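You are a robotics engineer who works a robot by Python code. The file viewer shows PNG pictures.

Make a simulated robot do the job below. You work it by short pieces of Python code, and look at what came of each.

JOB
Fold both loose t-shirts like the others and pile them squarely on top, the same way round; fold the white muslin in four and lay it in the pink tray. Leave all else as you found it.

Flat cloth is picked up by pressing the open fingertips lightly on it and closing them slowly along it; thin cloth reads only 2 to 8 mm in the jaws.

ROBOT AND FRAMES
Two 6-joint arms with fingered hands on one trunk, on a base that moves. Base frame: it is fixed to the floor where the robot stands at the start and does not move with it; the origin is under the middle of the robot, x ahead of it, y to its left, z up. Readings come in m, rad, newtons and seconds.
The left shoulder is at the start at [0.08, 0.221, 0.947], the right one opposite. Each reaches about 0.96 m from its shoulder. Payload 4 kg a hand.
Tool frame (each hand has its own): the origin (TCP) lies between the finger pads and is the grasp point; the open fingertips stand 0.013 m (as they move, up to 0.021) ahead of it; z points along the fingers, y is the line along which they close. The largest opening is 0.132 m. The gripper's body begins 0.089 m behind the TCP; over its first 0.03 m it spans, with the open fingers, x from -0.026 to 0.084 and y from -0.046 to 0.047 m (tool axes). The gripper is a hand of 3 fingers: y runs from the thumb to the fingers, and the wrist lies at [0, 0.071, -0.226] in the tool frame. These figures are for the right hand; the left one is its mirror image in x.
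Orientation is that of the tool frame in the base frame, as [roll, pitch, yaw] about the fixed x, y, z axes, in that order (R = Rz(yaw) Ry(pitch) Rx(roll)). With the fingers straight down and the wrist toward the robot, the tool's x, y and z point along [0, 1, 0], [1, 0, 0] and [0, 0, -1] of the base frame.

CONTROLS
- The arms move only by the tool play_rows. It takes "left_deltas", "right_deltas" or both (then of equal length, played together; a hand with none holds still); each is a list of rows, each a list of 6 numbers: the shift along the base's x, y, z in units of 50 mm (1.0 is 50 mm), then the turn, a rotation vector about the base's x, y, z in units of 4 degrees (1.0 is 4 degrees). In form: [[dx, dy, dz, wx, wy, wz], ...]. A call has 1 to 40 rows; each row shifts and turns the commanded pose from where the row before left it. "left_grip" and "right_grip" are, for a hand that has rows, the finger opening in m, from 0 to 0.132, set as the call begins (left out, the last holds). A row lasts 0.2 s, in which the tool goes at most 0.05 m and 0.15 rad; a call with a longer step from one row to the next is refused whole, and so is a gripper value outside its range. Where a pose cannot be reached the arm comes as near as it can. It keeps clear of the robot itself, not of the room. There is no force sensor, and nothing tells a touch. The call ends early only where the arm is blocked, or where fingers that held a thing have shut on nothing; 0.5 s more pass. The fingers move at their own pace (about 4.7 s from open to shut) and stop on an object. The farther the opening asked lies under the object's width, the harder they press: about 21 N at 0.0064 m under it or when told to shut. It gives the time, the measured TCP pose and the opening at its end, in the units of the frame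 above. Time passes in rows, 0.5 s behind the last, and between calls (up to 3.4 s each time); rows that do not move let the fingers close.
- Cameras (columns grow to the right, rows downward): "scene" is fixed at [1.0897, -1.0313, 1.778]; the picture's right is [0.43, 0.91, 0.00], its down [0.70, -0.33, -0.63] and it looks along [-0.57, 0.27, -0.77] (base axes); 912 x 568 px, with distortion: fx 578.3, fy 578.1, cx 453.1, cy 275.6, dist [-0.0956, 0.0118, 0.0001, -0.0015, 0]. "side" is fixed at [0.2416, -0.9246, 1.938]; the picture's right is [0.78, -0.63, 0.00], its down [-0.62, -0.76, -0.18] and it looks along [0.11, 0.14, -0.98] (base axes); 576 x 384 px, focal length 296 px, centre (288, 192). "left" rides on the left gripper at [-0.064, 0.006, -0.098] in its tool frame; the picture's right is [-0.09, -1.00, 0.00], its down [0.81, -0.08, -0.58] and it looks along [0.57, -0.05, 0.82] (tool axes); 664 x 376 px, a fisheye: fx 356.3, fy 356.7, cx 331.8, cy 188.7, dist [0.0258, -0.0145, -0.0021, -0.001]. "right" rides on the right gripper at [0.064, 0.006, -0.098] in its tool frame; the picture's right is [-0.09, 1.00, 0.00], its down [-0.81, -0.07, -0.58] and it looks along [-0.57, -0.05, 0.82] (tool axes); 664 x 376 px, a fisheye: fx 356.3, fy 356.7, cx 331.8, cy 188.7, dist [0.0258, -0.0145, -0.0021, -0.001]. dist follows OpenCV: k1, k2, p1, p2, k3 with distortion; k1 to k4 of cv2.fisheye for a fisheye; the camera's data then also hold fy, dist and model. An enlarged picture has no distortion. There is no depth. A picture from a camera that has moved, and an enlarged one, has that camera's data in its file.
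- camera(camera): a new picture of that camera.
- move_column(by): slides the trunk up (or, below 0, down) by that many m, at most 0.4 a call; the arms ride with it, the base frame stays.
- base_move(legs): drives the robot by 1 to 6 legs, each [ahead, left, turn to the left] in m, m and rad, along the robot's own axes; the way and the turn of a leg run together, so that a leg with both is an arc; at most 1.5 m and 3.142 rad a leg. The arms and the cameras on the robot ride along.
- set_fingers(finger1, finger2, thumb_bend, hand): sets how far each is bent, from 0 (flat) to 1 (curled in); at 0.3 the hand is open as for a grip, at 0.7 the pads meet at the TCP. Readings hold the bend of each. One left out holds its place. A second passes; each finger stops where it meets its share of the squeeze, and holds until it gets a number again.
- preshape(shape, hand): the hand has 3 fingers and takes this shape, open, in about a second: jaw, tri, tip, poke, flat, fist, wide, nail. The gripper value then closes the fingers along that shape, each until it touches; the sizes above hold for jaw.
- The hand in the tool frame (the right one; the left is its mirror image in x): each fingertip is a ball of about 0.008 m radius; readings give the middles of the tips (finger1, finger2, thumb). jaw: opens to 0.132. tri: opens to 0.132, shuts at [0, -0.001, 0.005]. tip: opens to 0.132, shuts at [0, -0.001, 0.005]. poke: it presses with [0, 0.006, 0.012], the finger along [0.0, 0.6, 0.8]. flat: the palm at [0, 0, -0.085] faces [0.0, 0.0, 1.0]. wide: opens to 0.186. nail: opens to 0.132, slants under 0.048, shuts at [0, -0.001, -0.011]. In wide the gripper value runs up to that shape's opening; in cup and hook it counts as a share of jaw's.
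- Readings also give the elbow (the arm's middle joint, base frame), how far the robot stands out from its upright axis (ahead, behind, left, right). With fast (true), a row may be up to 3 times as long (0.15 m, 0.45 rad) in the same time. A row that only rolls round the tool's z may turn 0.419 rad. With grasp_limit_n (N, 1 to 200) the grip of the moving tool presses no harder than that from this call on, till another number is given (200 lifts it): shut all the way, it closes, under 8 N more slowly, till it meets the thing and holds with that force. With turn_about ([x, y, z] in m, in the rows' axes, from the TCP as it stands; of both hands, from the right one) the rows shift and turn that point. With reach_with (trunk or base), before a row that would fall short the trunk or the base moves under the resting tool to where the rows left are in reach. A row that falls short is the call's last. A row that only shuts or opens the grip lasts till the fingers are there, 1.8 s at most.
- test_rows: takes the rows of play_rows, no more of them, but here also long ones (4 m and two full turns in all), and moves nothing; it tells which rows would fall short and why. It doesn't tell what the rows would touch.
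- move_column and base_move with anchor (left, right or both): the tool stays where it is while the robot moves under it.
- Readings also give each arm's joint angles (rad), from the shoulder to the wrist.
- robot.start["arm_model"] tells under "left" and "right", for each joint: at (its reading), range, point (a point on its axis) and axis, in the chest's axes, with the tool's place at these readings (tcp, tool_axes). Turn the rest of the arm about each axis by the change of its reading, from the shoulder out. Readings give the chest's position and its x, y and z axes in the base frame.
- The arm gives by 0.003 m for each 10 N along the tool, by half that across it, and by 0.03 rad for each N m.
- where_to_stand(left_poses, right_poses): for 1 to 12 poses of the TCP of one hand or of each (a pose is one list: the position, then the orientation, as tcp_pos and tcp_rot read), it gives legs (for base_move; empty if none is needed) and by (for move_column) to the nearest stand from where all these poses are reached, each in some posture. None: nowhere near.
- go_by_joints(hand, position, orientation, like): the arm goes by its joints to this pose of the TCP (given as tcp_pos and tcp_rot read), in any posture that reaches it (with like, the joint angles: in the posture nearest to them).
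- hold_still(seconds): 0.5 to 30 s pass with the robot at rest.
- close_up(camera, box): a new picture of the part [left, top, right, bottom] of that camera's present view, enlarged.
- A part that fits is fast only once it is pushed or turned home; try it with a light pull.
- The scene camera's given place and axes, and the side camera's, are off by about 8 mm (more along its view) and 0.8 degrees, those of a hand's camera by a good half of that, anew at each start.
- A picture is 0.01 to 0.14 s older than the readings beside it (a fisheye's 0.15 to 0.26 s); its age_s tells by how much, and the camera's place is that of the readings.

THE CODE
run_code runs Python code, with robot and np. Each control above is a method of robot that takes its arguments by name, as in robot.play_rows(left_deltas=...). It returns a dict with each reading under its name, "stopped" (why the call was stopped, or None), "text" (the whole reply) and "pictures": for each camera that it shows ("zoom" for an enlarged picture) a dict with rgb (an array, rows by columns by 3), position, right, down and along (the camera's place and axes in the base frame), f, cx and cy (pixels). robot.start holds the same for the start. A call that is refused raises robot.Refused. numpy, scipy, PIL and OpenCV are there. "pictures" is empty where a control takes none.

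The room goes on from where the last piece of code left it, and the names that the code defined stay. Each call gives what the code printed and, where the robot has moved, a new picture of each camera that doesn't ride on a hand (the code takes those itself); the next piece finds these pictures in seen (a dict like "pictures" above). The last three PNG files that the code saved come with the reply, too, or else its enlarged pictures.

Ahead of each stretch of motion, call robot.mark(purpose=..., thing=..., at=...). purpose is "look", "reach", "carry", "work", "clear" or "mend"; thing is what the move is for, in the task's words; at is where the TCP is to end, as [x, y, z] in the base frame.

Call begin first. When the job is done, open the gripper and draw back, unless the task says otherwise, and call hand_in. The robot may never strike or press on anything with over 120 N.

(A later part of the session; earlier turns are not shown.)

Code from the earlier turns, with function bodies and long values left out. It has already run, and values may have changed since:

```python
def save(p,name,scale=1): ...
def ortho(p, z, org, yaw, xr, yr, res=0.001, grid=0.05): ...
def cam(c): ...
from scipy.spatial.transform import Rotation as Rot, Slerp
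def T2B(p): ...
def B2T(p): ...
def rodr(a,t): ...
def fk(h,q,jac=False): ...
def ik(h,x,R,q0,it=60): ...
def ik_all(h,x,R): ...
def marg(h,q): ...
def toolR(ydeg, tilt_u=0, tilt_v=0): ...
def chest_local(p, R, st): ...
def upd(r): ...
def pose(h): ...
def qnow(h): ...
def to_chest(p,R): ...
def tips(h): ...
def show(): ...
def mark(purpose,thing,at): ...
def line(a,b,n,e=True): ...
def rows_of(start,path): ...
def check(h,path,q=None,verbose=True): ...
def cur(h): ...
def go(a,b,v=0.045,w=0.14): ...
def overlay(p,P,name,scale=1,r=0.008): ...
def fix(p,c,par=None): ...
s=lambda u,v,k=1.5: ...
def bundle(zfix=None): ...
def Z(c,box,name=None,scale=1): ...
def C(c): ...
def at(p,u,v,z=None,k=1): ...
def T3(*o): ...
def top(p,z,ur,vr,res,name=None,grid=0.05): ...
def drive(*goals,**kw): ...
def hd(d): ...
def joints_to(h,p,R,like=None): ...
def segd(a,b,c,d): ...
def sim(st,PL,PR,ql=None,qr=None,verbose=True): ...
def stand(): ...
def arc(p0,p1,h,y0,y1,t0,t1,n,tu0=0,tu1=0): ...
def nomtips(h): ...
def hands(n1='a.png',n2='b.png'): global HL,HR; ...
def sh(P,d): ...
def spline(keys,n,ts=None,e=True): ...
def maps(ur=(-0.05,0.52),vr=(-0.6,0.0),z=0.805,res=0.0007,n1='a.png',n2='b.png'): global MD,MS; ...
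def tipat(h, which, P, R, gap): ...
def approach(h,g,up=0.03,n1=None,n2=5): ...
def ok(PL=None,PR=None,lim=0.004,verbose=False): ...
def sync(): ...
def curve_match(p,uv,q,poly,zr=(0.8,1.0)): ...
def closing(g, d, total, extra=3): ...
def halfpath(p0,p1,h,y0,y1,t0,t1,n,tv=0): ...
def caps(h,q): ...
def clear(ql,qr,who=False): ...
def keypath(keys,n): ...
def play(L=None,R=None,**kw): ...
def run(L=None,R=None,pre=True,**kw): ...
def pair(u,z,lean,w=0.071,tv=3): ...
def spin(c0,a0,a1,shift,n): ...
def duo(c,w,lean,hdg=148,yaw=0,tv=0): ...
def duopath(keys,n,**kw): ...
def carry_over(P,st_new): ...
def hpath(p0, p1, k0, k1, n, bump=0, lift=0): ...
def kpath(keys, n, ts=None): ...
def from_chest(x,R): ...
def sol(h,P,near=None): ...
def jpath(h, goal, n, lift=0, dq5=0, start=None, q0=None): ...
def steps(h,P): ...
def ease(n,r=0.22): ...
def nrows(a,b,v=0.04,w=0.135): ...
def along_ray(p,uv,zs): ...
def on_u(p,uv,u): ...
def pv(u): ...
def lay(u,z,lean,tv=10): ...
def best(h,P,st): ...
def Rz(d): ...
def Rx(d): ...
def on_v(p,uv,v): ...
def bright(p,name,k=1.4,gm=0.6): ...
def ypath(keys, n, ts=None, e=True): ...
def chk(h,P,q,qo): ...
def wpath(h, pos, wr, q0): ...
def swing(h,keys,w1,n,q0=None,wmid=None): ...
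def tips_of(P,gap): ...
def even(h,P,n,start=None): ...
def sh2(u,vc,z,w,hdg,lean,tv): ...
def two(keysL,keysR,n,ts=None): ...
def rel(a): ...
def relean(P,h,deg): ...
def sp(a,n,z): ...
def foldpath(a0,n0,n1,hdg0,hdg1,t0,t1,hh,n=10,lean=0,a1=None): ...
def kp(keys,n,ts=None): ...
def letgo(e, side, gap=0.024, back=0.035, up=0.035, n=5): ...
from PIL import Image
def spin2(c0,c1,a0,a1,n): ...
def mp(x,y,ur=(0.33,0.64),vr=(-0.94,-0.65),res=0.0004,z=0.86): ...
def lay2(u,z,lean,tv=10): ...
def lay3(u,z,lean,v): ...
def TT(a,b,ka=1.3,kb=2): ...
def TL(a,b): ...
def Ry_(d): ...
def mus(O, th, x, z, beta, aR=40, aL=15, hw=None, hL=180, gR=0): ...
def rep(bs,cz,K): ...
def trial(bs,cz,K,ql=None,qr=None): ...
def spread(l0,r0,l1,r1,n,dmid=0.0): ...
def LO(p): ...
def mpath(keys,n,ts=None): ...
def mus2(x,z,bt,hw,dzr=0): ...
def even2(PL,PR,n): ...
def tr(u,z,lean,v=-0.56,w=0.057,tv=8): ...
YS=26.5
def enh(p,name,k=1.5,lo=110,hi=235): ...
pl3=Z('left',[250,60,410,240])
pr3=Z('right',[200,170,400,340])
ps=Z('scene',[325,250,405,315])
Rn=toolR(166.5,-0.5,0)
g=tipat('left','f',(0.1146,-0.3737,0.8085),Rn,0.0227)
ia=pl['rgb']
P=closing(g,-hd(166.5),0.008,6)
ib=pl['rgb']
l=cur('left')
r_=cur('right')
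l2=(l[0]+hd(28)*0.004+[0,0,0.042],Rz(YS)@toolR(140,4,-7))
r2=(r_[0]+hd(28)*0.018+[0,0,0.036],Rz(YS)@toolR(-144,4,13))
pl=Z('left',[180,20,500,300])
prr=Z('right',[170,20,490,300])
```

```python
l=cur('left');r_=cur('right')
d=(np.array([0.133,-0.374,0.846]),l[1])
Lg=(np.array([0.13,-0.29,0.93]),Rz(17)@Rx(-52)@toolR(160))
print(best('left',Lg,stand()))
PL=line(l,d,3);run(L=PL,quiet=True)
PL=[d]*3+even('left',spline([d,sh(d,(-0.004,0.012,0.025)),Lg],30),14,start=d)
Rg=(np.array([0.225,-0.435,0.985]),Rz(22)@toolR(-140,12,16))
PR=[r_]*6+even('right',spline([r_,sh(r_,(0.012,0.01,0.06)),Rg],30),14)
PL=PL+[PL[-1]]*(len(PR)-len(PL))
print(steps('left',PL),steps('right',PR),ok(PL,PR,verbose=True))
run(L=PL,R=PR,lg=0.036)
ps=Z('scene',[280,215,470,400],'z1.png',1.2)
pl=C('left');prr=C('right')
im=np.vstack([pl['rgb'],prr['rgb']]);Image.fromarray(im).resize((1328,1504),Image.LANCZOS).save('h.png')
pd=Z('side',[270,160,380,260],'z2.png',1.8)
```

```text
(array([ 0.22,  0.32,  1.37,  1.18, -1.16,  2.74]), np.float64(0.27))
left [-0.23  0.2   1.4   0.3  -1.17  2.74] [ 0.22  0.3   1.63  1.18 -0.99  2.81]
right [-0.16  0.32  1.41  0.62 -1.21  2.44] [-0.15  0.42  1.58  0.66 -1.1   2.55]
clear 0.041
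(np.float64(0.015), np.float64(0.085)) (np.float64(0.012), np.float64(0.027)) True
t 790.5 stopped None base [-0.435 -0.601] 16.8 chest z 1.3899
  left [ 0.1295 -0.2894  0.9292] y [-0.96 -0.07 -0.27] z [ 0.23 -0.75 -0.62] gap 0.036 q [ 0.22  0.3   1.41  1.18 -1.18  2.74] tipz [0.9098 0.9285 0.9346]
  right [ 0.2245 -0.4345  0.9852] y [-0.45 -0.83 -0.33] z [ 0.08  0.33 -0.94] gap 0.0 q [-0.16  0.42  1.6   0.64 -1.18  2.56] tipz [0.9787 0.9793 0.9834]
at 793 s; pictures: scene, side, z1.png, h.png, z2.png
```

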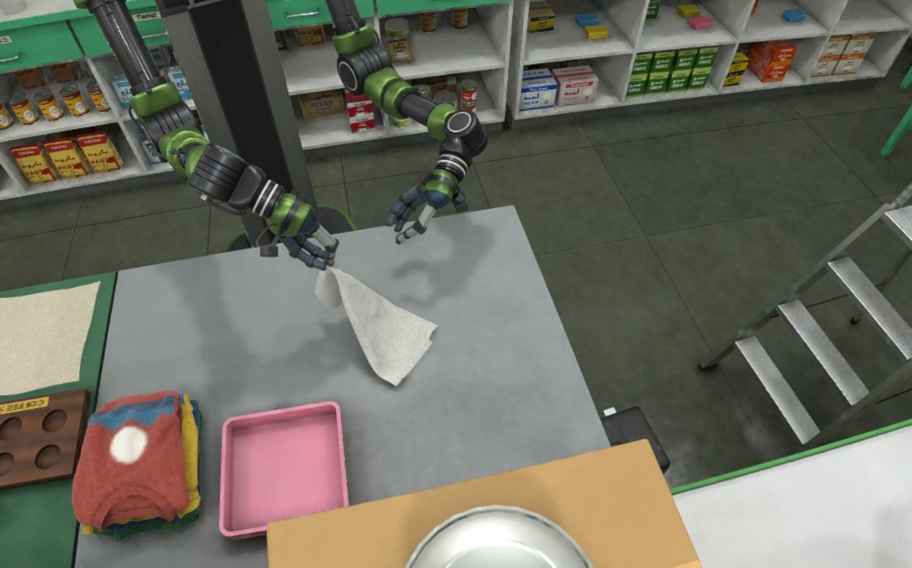

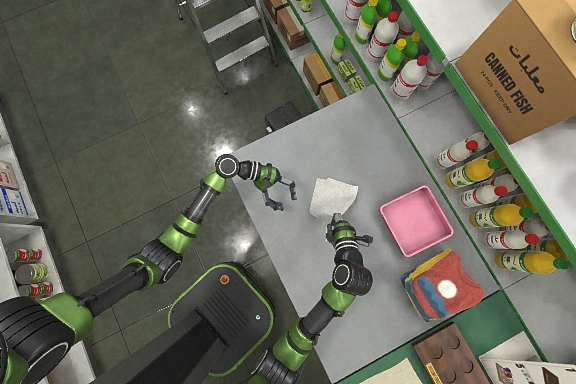

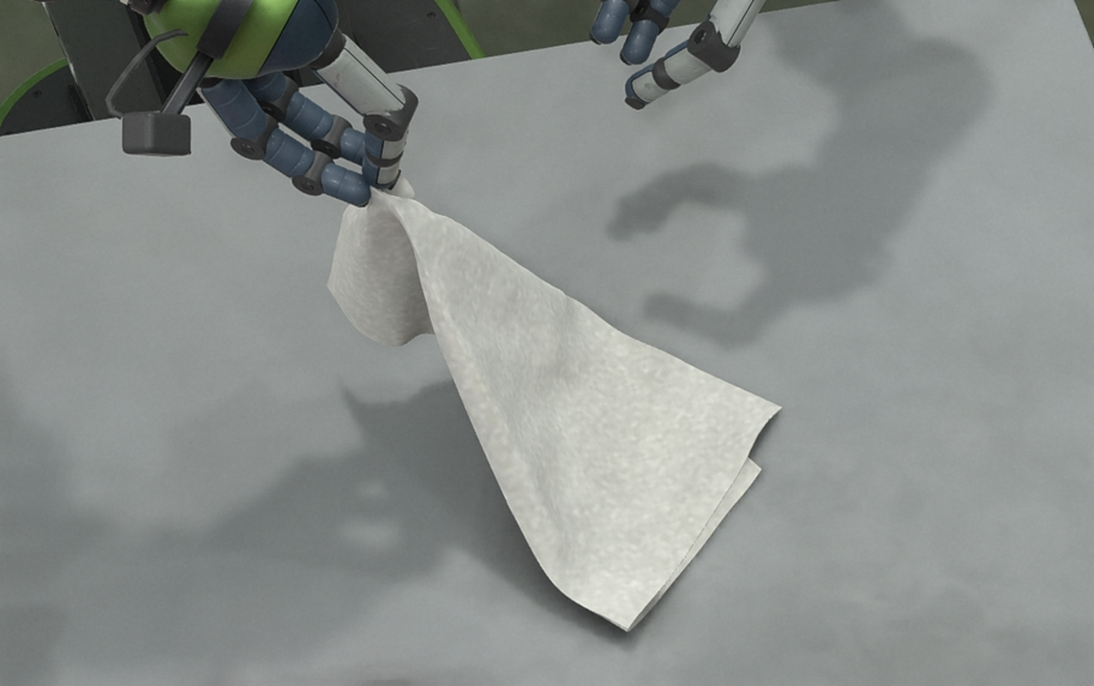

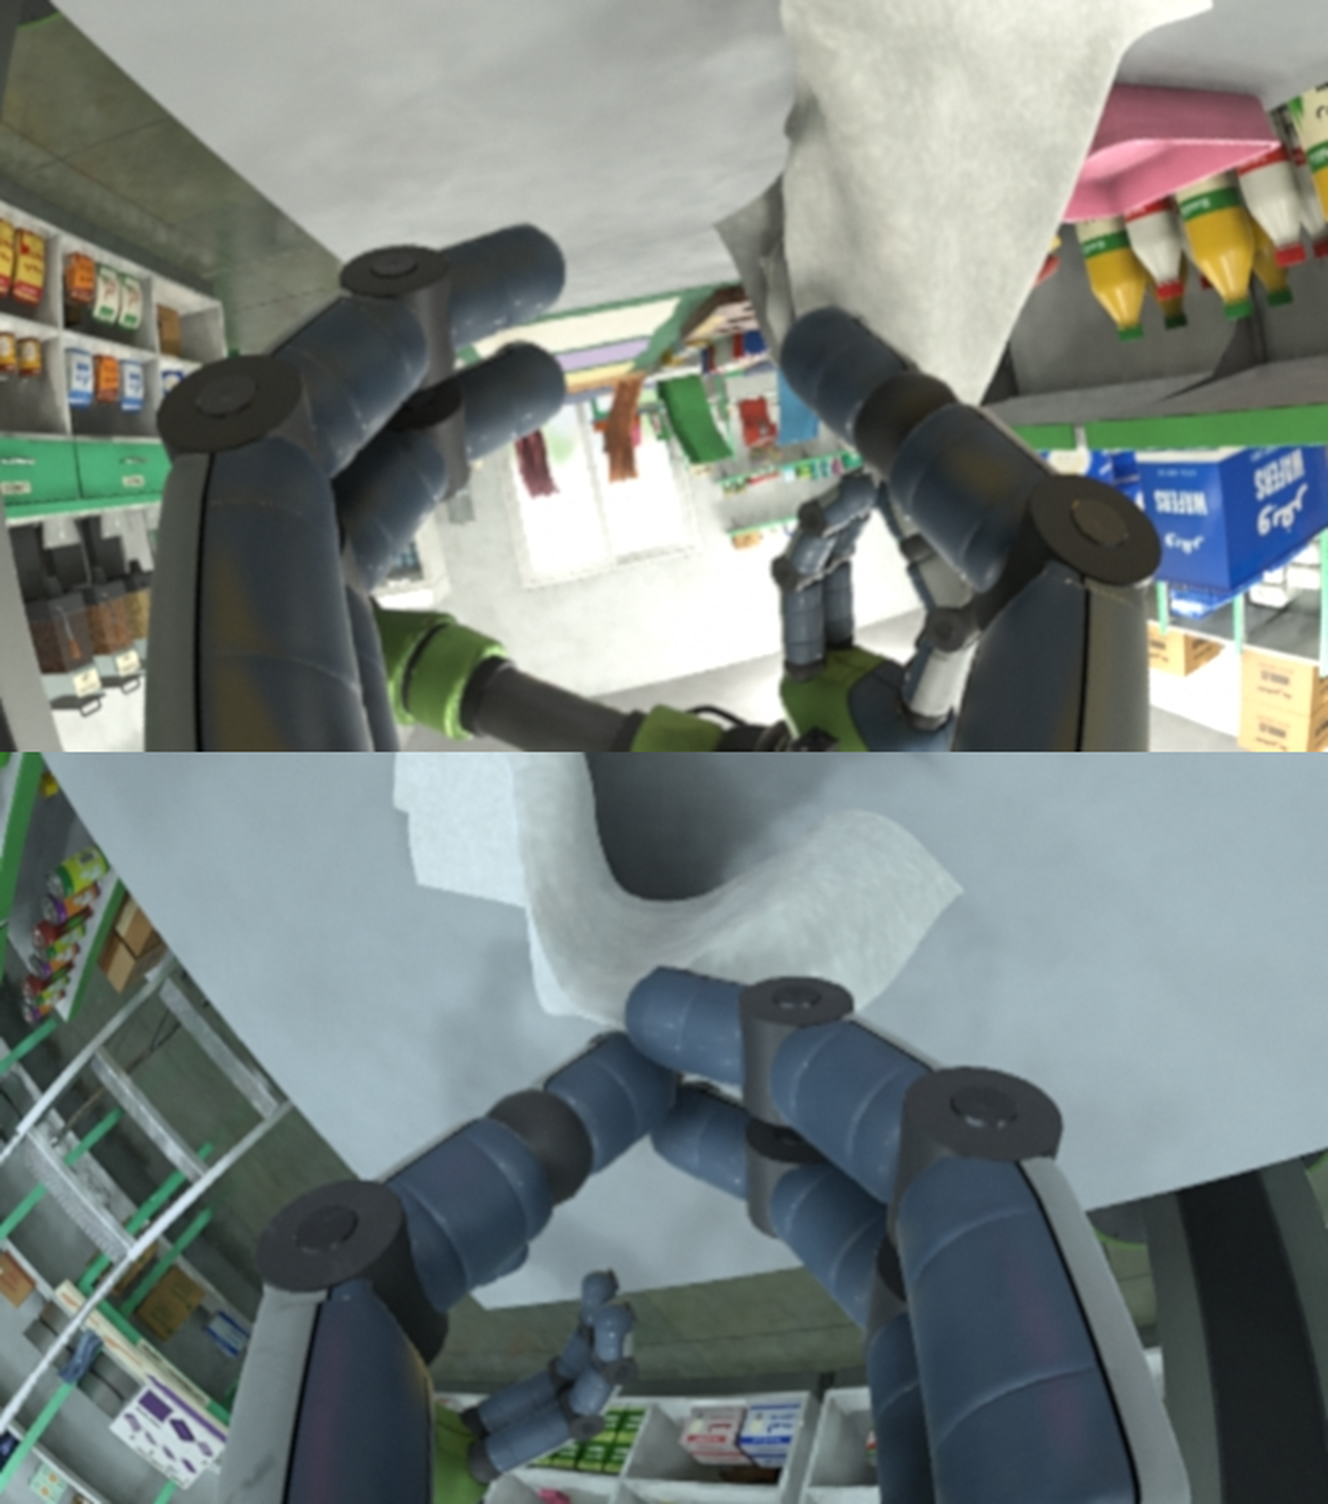

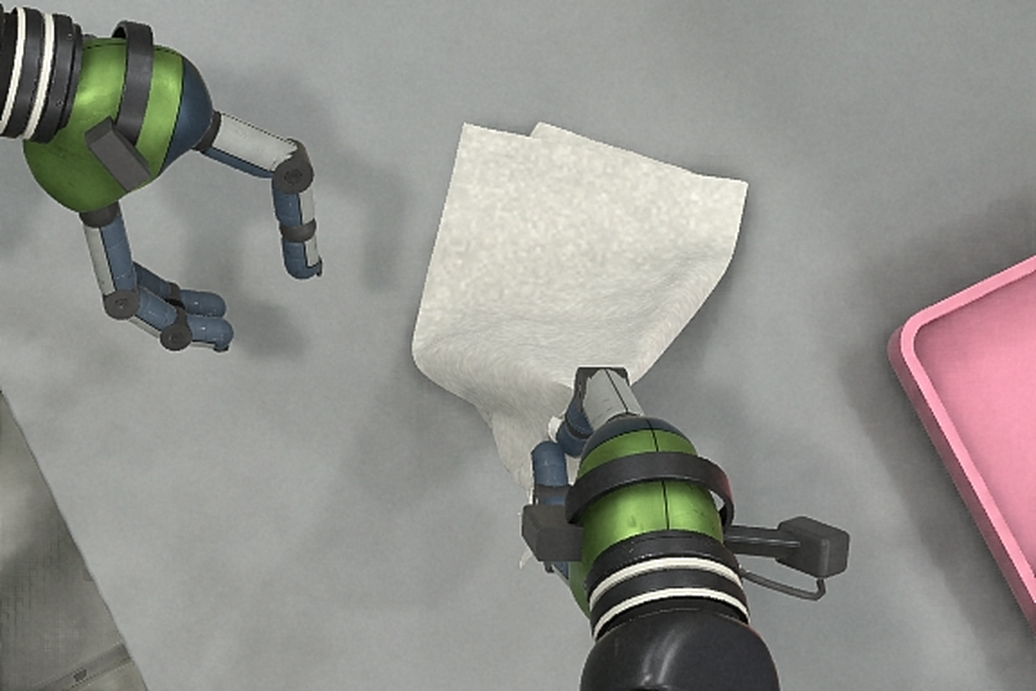

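```python
pl=Z('left',[320,20,460,200]);save(pl,'h.png',1.4)
prr=Z('right',[320,10,510,170]);save(prr,'h2.png',1.3)
ps=Z('scene',[300,255,380,325],'z1.png',1.1)
```

```text
at 793 s; pictures: h.png, h2.png, z1.png
```

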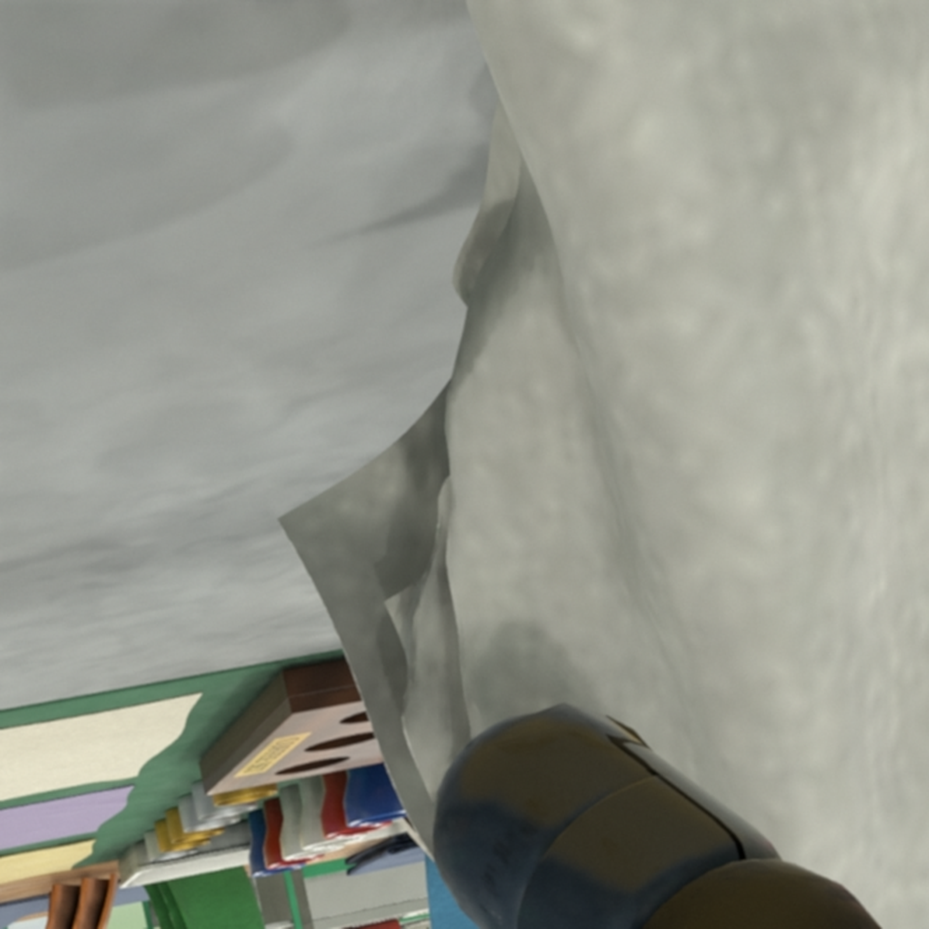

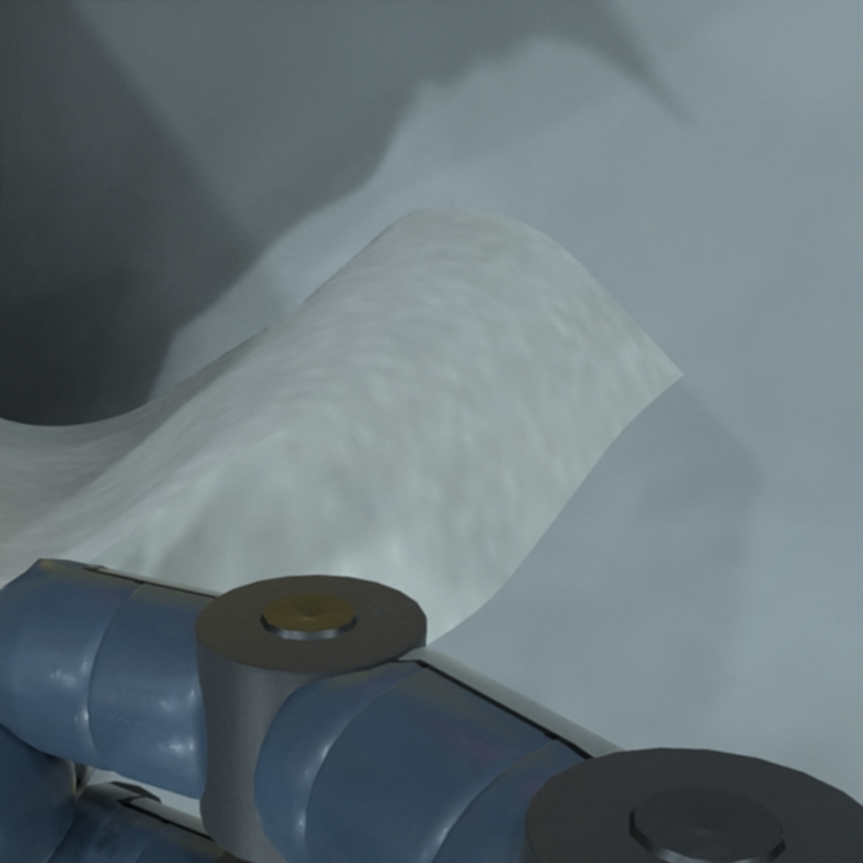

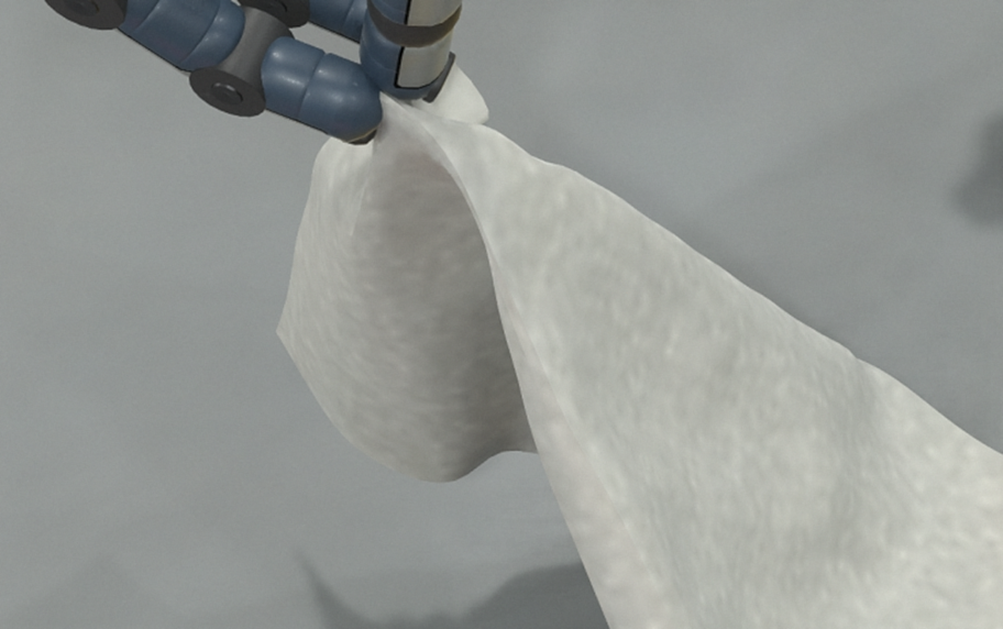

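```python
show()
```

```text
t 790.5 stopped None base [-0.435 -0.601] 16.8 chest z 1.3899
  left [ 0.1295 -0.2894  0.9292] y [-0.96 -0.07 -0.27] z [ 0.23 -0.75 -0.62] gap 0.036 q [ 0.22  0.3   1.41  1.18 -1.18  2.74] tipz [0.9098 0.9285 0.9346]
  right [ 0.2245 -0.4345  0.9852] y [-0.45 -0.83 -0.33] z [ 0.08  0.33 -0.94] gap 0.0 q [-0.16  0.42  1.6   0.64 -1.18  2.56] tipz [0.9787 0.9793 0.9834]
<lambda> (u, v, k=1.5)
at 793 s; pictures: none, as the robot has not moved
```

```python
ps=C('scene'); pl=C('left'); prr=C('right')
save(ps,'a.png',1.3); save(pl,'b.png',1.6); save(prr,'c.png',1.6)
```

```text
at 793 s; pictures: a.png, b.png, c.png
```

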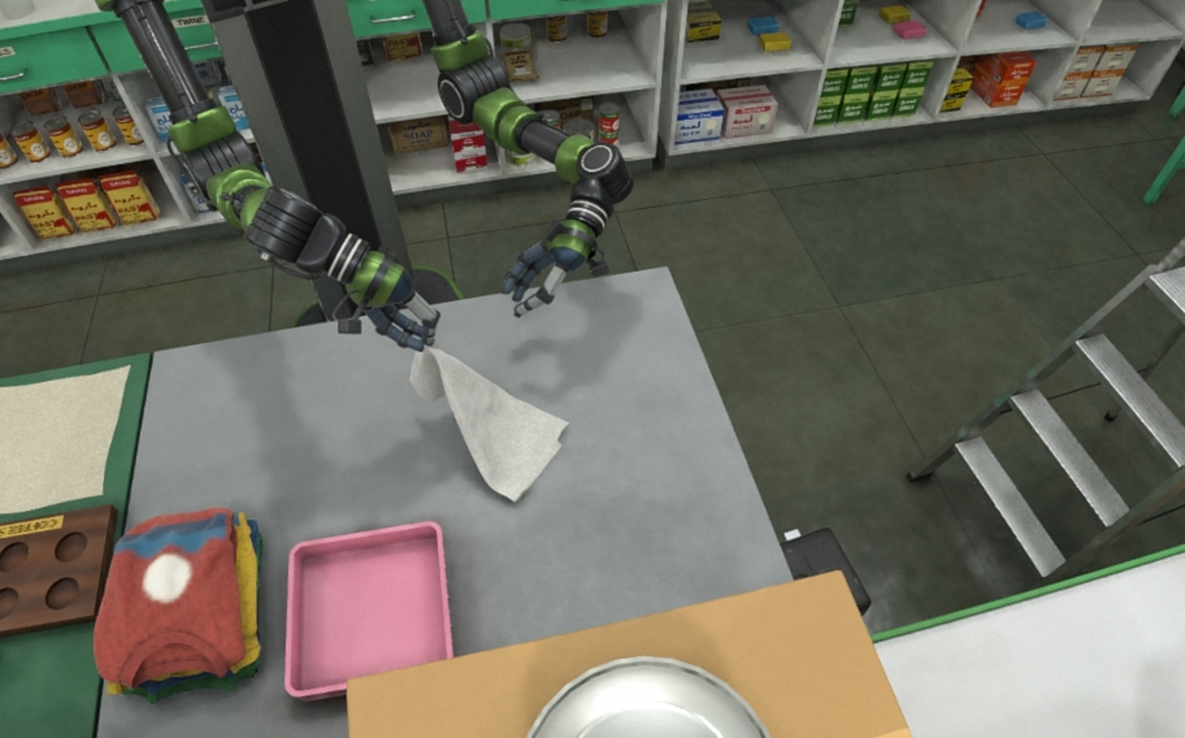

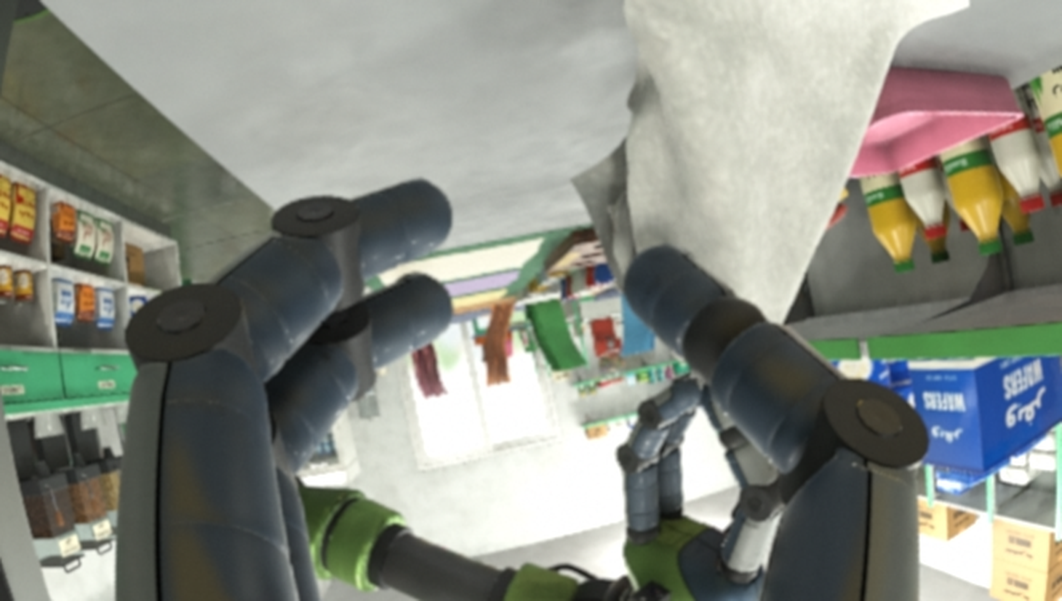

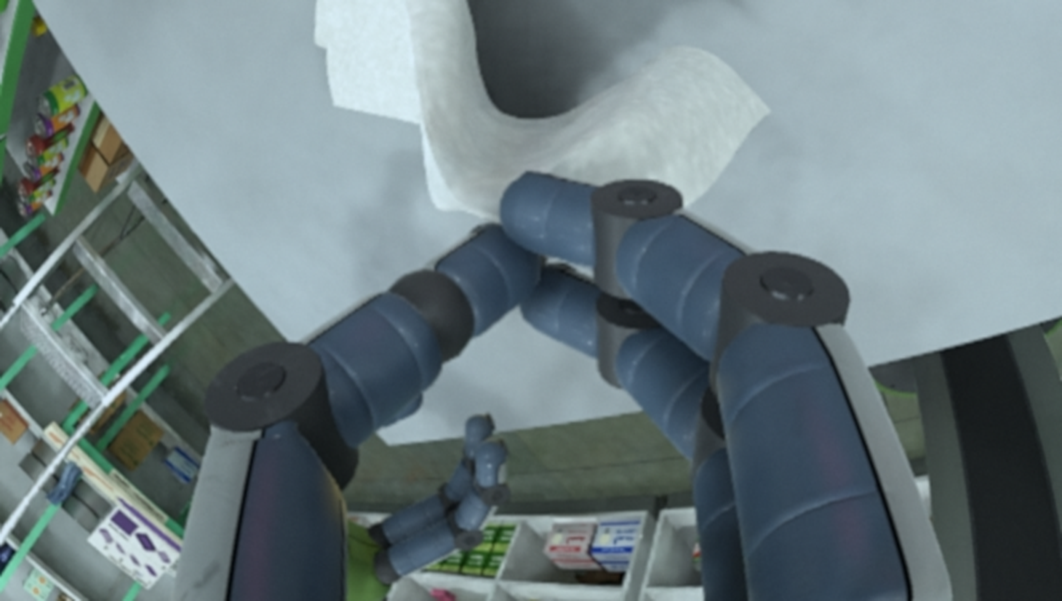

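```python
ps=Z('scene',[290,240,450,400],'a.png',1.4)
pl=Z('left',[330,20,480,220],'b.png',1.4)
prr=Z('right',[180,0,520,160],'c.png',1.3)
print(ps['rgb'].shape,pl['rgb'].shape,prr['rgb'].shape)
```

```text
(572, 912, 3) (664, 664, 3) (664, 664, 3)
at 793 s; pictures: a.png, b.png, c.png
```

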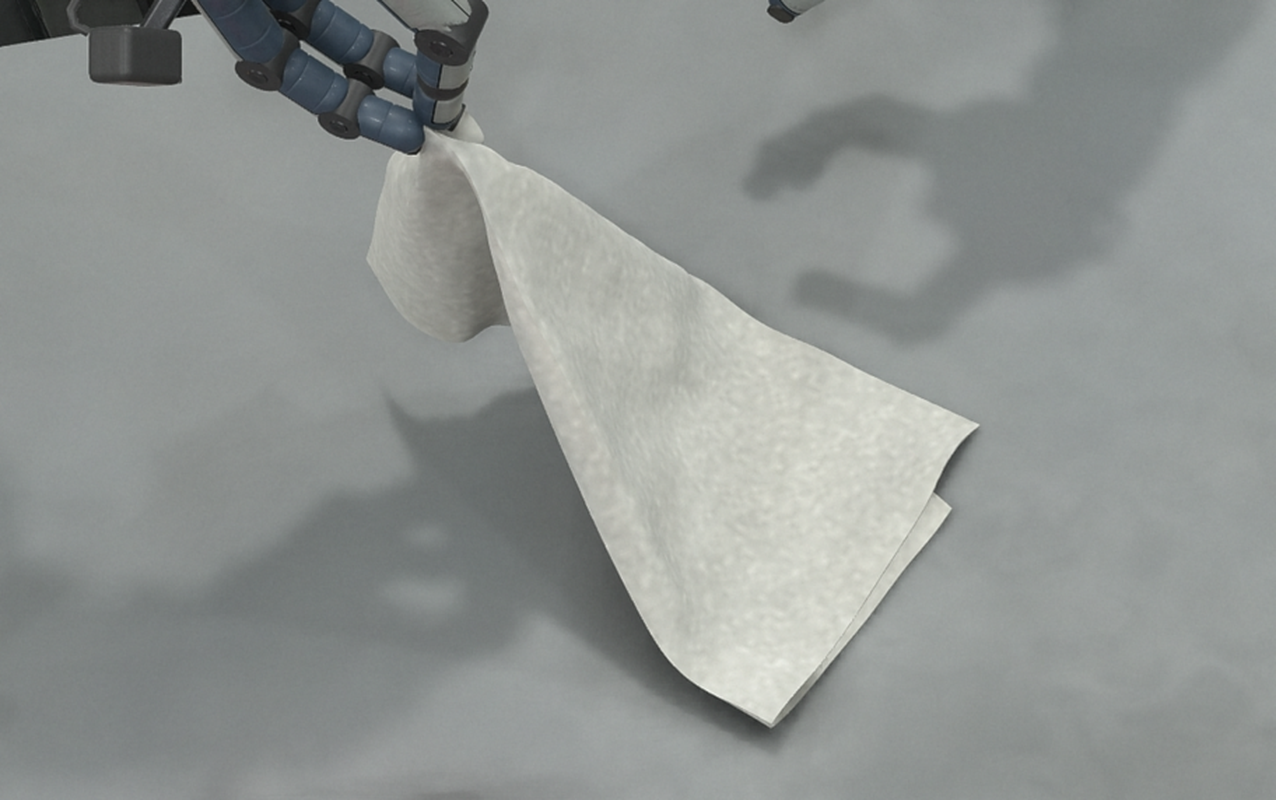

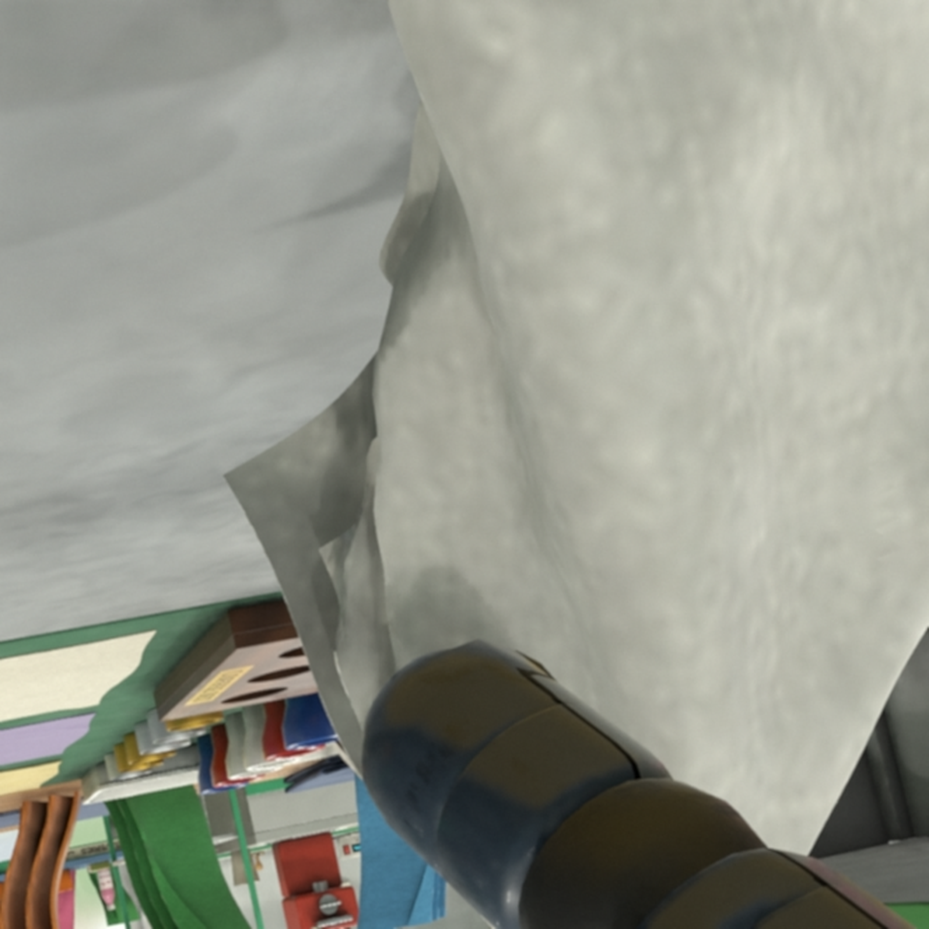

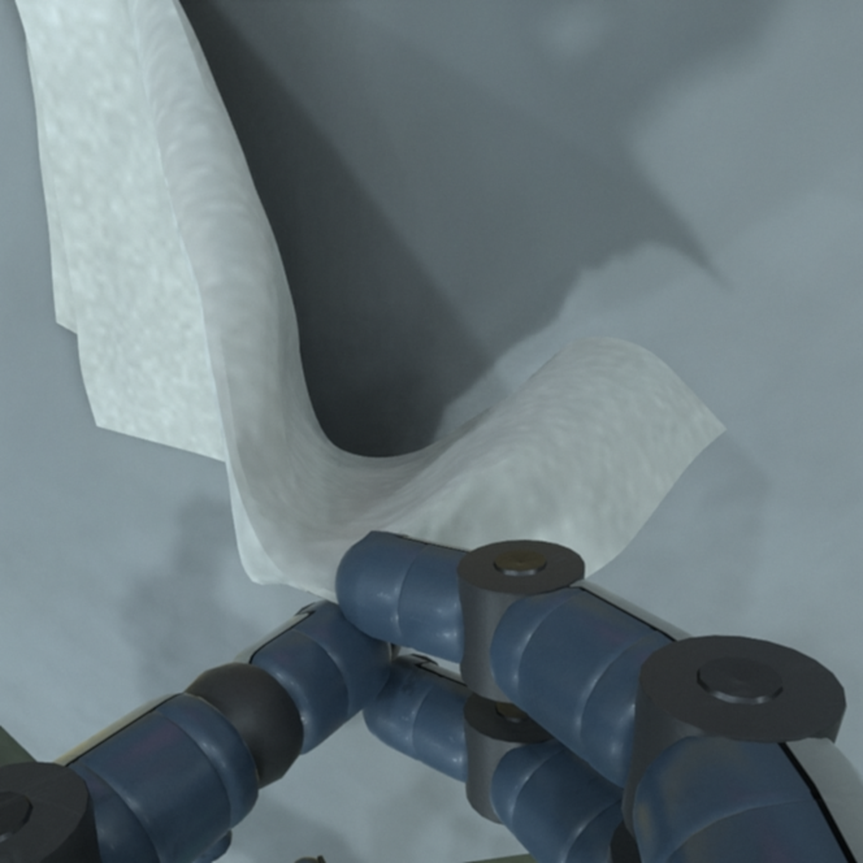

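```python
A=(ps,*s(367,260,1.4));B=(pl,*s(225,475,1.4));D=(prr,*s(726,430,1.3))
print(T3(A,B,D),T3(A,B),T3(A,D),T3(B,D))
print('far fold',at(ps,773,726,k=1.4),'far free upper',at(ps,978,426,k=1.4),'far free lower',at(ps,951,510,k=1.4))
print('far free via right cam',at(prr,98,427,k=1.3),at(prr,57,321,k=1.3))
# ray of inner corner
for z in (0.86,0.87,0.88,0.89,0.9): print(z,at(pl,319,546,z=z,k=1.4))
print(B2T(pl['position']),B2T(prr['position']))
pz=Z('side',[230,40,400,160],'a.png',1.6)
```

```text
(array([ 0.1901, -0.4761,  0.8558]), 0.0019) (array([ 0.1903, -0.4776,  0.8553]), 0.0011) (array([ 0.1921, -0.4763,  0.8603]), 0.0013) (array([ 0.19  , -0.4745,  0.8555]), 0.0004)
far fold [ 0.4037 -0.3502  0.802 ] far free upper [ 0.2871 -0.2466  0.802 ] far free lower [ 0.3242 -0.2653  0.802 ]
far free via right cam [ 0.2847 -0.2462  0.802 ] [ 0.3232 -0.2639  0.802 ]
0.86 [ 0.228 -0.538  0.86 ]
0.87 [ 0.2134 -0.4928  0.87  ]
0.88 [ 0.1988 -0.4476  0.88  ]
0.89 [ 0.1841 -0.4024  0.89  ]
0.9 [ 0.1695 -0.3572  0.9   ]
[ 0.11013302 -0.17358003  0.94060846] [ 0.26719966 -0.49879217  1.06949667]
at 793 s; pictures: a.png
```

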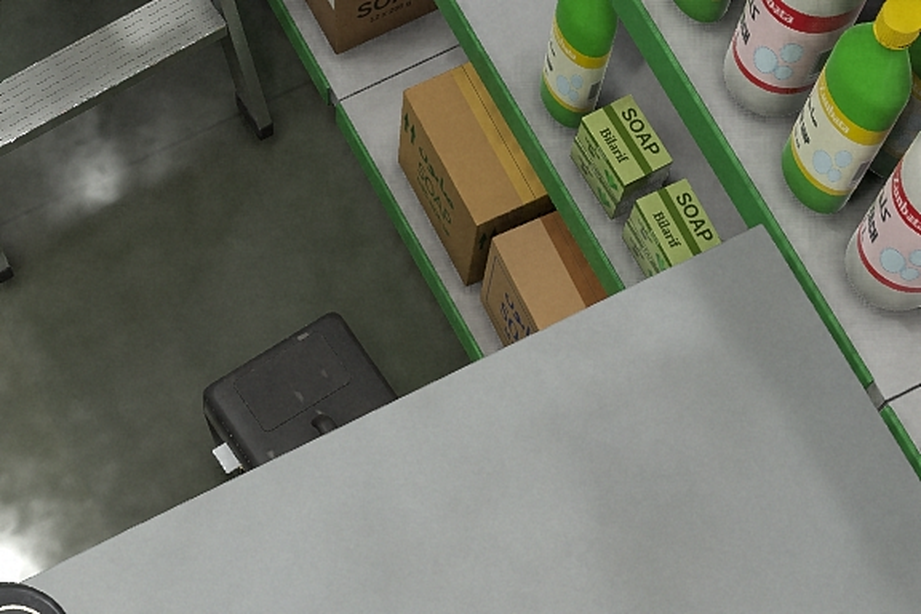

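```python
pside=C('side'); save(pside,'a.png',2)
pz=Z('side',[230,150,360,260],'b.png',1.6)
```

```text
at 793 s; pictures: a.png, b.png
```

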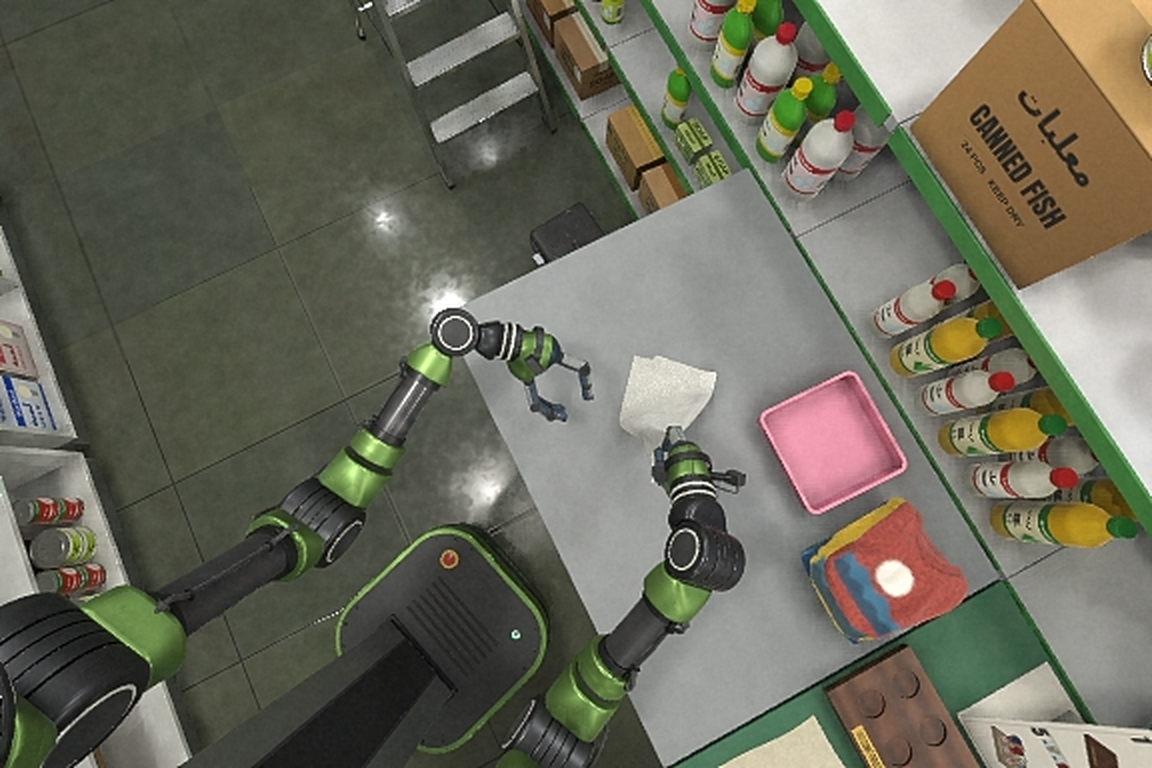

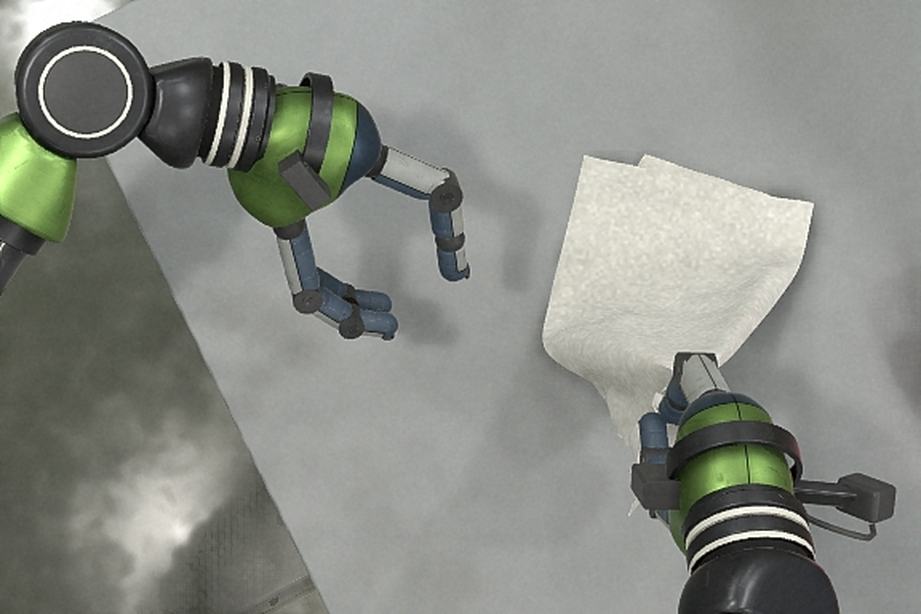

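```python
poly=[s(x,y,1.4) for x,y in [(367,260),(385,292),(405,320),(435,335),(463,342),(485,327),(510,325)]]
for uv in [(280,442),(325,412),(355,385),(378,352)]:
    print('pl',uv,curve_match(pl,s(*uv,1.4),ps,poly,(0.81,0.9)))
for uv in [(690,390),(655,355),(625,340),(595,337),(565,347)]:
    print('prr',uv,curve_match(prr,s(*uv,1.3),ps,poly,(0.81,0.9)))
poly2=[s(x,y,1.4) for x,y in [(367,260),(375,225),(380,195),(388,160),(400,150)]]
for uv in [(262,540),(290,610),(320,690),(350,760)]:
    print('near edge',uv,curve_match(pl,s(*uv,1.4),ps,poly2,(0.85,0.98)))
print([ (j['range']) for j in robot.start['arm_model']['left']['joints']] if 'joints' in robot.start['arm_model']['left'] else robot.start['arm_model']['left'])
```

```text
pl (280, 442) (array([ 0.2033, -0.4728,  0.8506]), np.float64(0.3))
pl (325, 412) (array([ 0.2129, -0.4678,  0.8472]), np.float64(0.0))
pl (355, 385) (array([ 0.2185, -0.4622,  0.8443]), np.float64(0.4))
pl (378, 352) (array([ 0.2221, -0.4547,  0.8407]), np.float64(0.1))
prr (690, 390) (array([ 0.2119, -0.4741,  0.8842]), np.float64(0.3))
prr (655, 355) (array([ 0.2237, -0.4711,  0.8894]), np.float64(0.0))
prr (625, 340) (array([ 0.2191, -0.458 ,  0.84  ]), np.float64(0.0))
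prr (595, 337) (array([ 0.2237, -0.4515,  0.8405]), np.float64(0.1))
prr (565, 347) (array([ 0.2251, -0.443 ,  0.8393]), np.float64(0.0))
near edge (262, 540) (array([ 0.1955, -0.4751,  0.8705]), np.float64(0.9))
near edge (290, 610) (array([ 0.1964, -0.4683,  0.8878]), np.float64(1.4))
near edge (320, 690) (array([ 0.1978, -0.4641,  0.906 ]), np.float64(0.3))
near edge (350, 760) (array([ 0.1997, -0.4602,  0.9217]), np.float64(1.8))
{'at': [0.00035, 0.6524, 0.0, 0.92468, -0.0007, -1.77273, -0.00052], 'range': [[-1.8675, 1.8675], [-1.15192, 2.16421], [0.0, 0.0], [0.03491, 2.56563], [-2.86234, 2.86234], [-2.00713, 2.00713], [-3.00197, 3.00197]], 'point': [[0.0767, 0.2215, 0.1038], [0.077, 0.2215, 0.0002], [0.1456, 0.2214, -0.089], [0.3357, 0.2214, -0.2739], [0.4455, 0.2214, -0.3108], [0.678, 0.2215, -0.3087], [0.6646, 0.2215, -0.3774]], 'axis': [[-0.0032, 0.0007, 1.0], [0.0004, -1.0, 0.0007], [0.0, 0.0, 0.0], [0.0004, -1.0, 0.0007], [-1.0, -0.0004, -0.0094], [0.0004, -1.0, 0.0], [0.1913, 0.0, 0.9815]], 'slides': [False, False, False, False, False, False, False], 'tcp': [0.7254, 0.2215, -0.5403], 'tool_axes': [[0.0002, 1.0, -0.0001], [0.8749, -0.0001, 0.4843], [0.4843, -0.0002, -0.8749]]}
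at 793 s; pictures: none, as the robot has not moved
```

```python
def side_R(head,down,sgn=-1,roll=0):
    a=np.radians(head);t=np.radians(down)
    z=np.array([np.cos(a)*np.cos(t),np.sin(a)*np.cos(t),-np.sin(t)]);y=sgn*np.array([-np.sin(a),np.cos(a),0])
    R=np.stack([np.cross(y,z),y,z],1);return R@Rot.from_euler('z',roll,degrees=True).as_matrix()
G=np.array([0.211,-0.461,0.883])
qr=qnow('right')
for sg in (-1,1):
  for head in (0,10,20):
    for down in (20,35,50):
        S=ik_all('left',*to_chest(G,side_R(head,down,sg)))
        print(sg,head,down,[(np.round(q,2).tolist(),round(marg('left',q),2),round(clear(q,qr),3)) for q in S])
print(stand())
stT=(-0.255,-0.50,-5,1.39)
for hl in (-150,-165,-180):
    for k in [(0.43,1.14,25),(0.615,0.945,38),(0.47,0.84,25)]:
        P=(np.array([k[0],-0.514,k[1]]),toolR(hl,k[2],-10))
        print(hl,k,[np.round(q,2).tolist() for q in ik_all('left',*chest_local(*P,stT))])
```

```text
-1 0 20 [([-0.67, 0.2, 1.28, -1.32, -1.1, -0.26], np.float64(0.87), np.float64(0.07)), ([-0.67, 0.2, 1.28, 1.82, 1.1, 2.88], np.float64(0.12), np.float64(0.07))]
-1 0 35 [([-0.65, 0.25, 1.36, -1.07, -1.22, -0.65], np.float64(0.75), np.float64(0.041)), ([-0.65, 0.25, 1.36, 2.08, 1.22, 2.49], np.float64(0.52), np.float64(0.041))]
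-1 0 50 [([-0.62, 0.36, 1.33, -0.9, -1.38, -0.95], np.float64(0.59), np.float64(0.008)), ([-0.62, 0.36, 1.33, 2.24, 1.38, 2.19], np.float64(0.59), np.float64(0.008))]
-1 10 20 [([-0.73, 0.28, 1.16, -1.33, -1.31, -0.17], np.float64(0.66), np.float64(0.062)), ([-0.72, 0.29, 1.16, 1.81, 1.31, 2.98], np.float64(0.03), np.float64(0.062))]
-1 10 35 [([-0.69, 0.33, 1.25, -1.11, -1.4, -0.52], np.float64(0.57), np.float64(0.022)), ([-0.69, 0.33, 1.25, 2.03, 1.4, 2.62], np.float64(0.38), np.float64(0.022))]
-1 10 50 [([-0.65, 0.42, 1.23, -0.94, -1.53, -0.79], np.float64(0.44), np.float64(-0.008)), ([-0.65, 0.42, 1.23, 2.21, 1.53, 2.35], np.float64(0.44), np.float64(-0.008))]
-1 20 20 [([-0.77, 0.4, 0.99, -1.31, -1.51, -0.06], np.float64(0.46), np.float64(0.053))]
-1 20 35 [([-0.73, 0.42, 1.11, -1.12, -1.56, -0.38], np.float64(0.41), np.float64(0.012)), ([-0.73, 0.42, 1.11, 2.03, 1.56, 2.76], np.float64(0.24), np.float64(0.012))]
-1 20 50 [([-0.68, 0.5, 1.11, -0.95, -1.66, -0.64], np.float64(0.31), np.float64(-0.016)), ([-0.68, 0.5, 1.11, 2.2, 1.66, 2.5], np.float64(0.31), np.float64(-0.016))]
1 0 20 [([-0.35, 0.11, 1.39, -1.91, 0.69, -2.69], np.float64(0.31), np.float64(0.042)), ([-0.35, 0.11, 1.39, 1.23, -0.69, 0.45], np.float64(1.17), np.float64(0.042))]
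1 0 35 [([-0.34, 0.17, 1.47, -2.24, 0.89, -2.2], np.float64(0.62), np.float64(0.012)), ([-0.34, 0.17, 1.47, 0.9, -0.89, 0.94], np.float64(1.08), np.float64(0.012))]
1 0 50 [([-0.34, 0.28, 1.44, -2.39, 1.13, -1.9], np.float64(0.47), np.float64(-0.015)), ([-0.34, 0.28, 1.44, 0.75, -1.13, 1.24], np.float64(0.84), np.float64(-0.015))]
1 10 20 [([-0.44, 0.1, 1.41, -2.06, 0.45, -2.49], np.float64(0.51), np.float64(0.038)), ([-0.44, 0.1, 1.41, 1.08, -0.45, 0.65], np.float64(1.16), np.float64(0.038))]
1 10 35 [([-0.42, 0.15, 1.49, -2.43, 0.71, -1.96], np.float64(0.43), np.float64(0.008)), ([-0.42, 0.15, 1.49, 0.71, -0.71, 1.19], np.float64(1.07), np.float64(0.008))]
1 10 50 [([-0.4, 0.26, 1.48, 0.61, -1.0, 1.45], np.float64(0.97), np.float64(-0.017)), ([-0.4, 0.26, 1.48, -2.53, 0.99, -1.69], np.float64(0.33), np.float64(-0.017))]
1 20 20 [([-0.53, 0.11, 1.39, -2.55, 0.24, -1.96], np.float64(0.32), np.float64(0.035)), ([-0.53, 0.11, 1.39, 0.6, -0.24, 1.18], np.float64(1.17), np.float64(0.035))]
1 20 35 [([-0.5, 0.16, 1.48, 0.4, -0.58, 1.54], np.float64(1.08), np.float64(0.005)), ([-0.5, 0.16, 1.48, -2.74, 0.58, -1.6], np.float64(0.12), np.float64(0.005))]
1 20 50 [([-0.45, 0.25, 1.48, 0.43, -0.88, 1.7], np.float64(1.08), np.float64(-0.019)), ([-0.45, 0.25, 1.48, -2.72, 0.88, -1.45], np.float64(0.15), np.float64(-0.019))]
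(np.float64(-0.43452228307969737), np.float64(-0.6012415783253909), np.float64(16.79825392007275), 1.3899)
-150 (0.43, 1.14, 25) [[-0.39, 0.57, 1.83, -0.61, -1.5, -2.25], [-0.39, 0.57, 1.83, 2.53, 1.5, 0.89]]
-150 (0.615, 0.945, 38) [[-0.29, 0.78, 0.72, -1.15, -0.64, -1.39], [-0.29, 0.78, 0.72, 1.99, 0.64, 1.75]]
-150 (0.47, 0.84, 25) [[-0.36, 0.42, 1.14, -0.84, -0.83, -1.68], [-0.36, 0.41, 1.14, 2.31, 0.83, 1.46]]
-165 (0.43, 1.14, 25) [[-0.37, 0.53, 1.88, -0.47, -1.39, -2.49], [-0.37, 0.53, 1.88, 2.67, 1.39, 0.65]]
-165 (0.615, 0.945, 38) [[-0.26, 0.73, 0.78, -1.13, -0.46, -1.62], [-0.26, 0.73, 0.78, 2.01, 0.46, 1.52]]
-165 (0.47, 0.84, 25) [[-0.33, 0.38, 1.18, -0.75, -0.65, -1.96], [-0.33, 0.38, 1.18, 2.39, 0.65, 1.18]]
-180 (0.43, 1.14, 25) [[-0.33, 0.5, 1.91, -0.29, -1.3, -2.75], [-0.33, 0.5, 1.91, 2.85, 1.3, 0.4]]
-180 (0.615, 0.945, 38) [[-0.24, 0.7, 0.82, -0.97, -0.28, -1.98], [-0.24, 0.7, 0.82, 2.17, 0.28, 1.17]]
-180 (0.47, 0.84, 25) [[-0.3, 0.35, 1.21, -0.54, -0.5, -2.35], [-0.3, 0.35, 1.21, 2.6, 0.49, 0.79]]
at 793 s; pictures: none, as the robot has not moved
```

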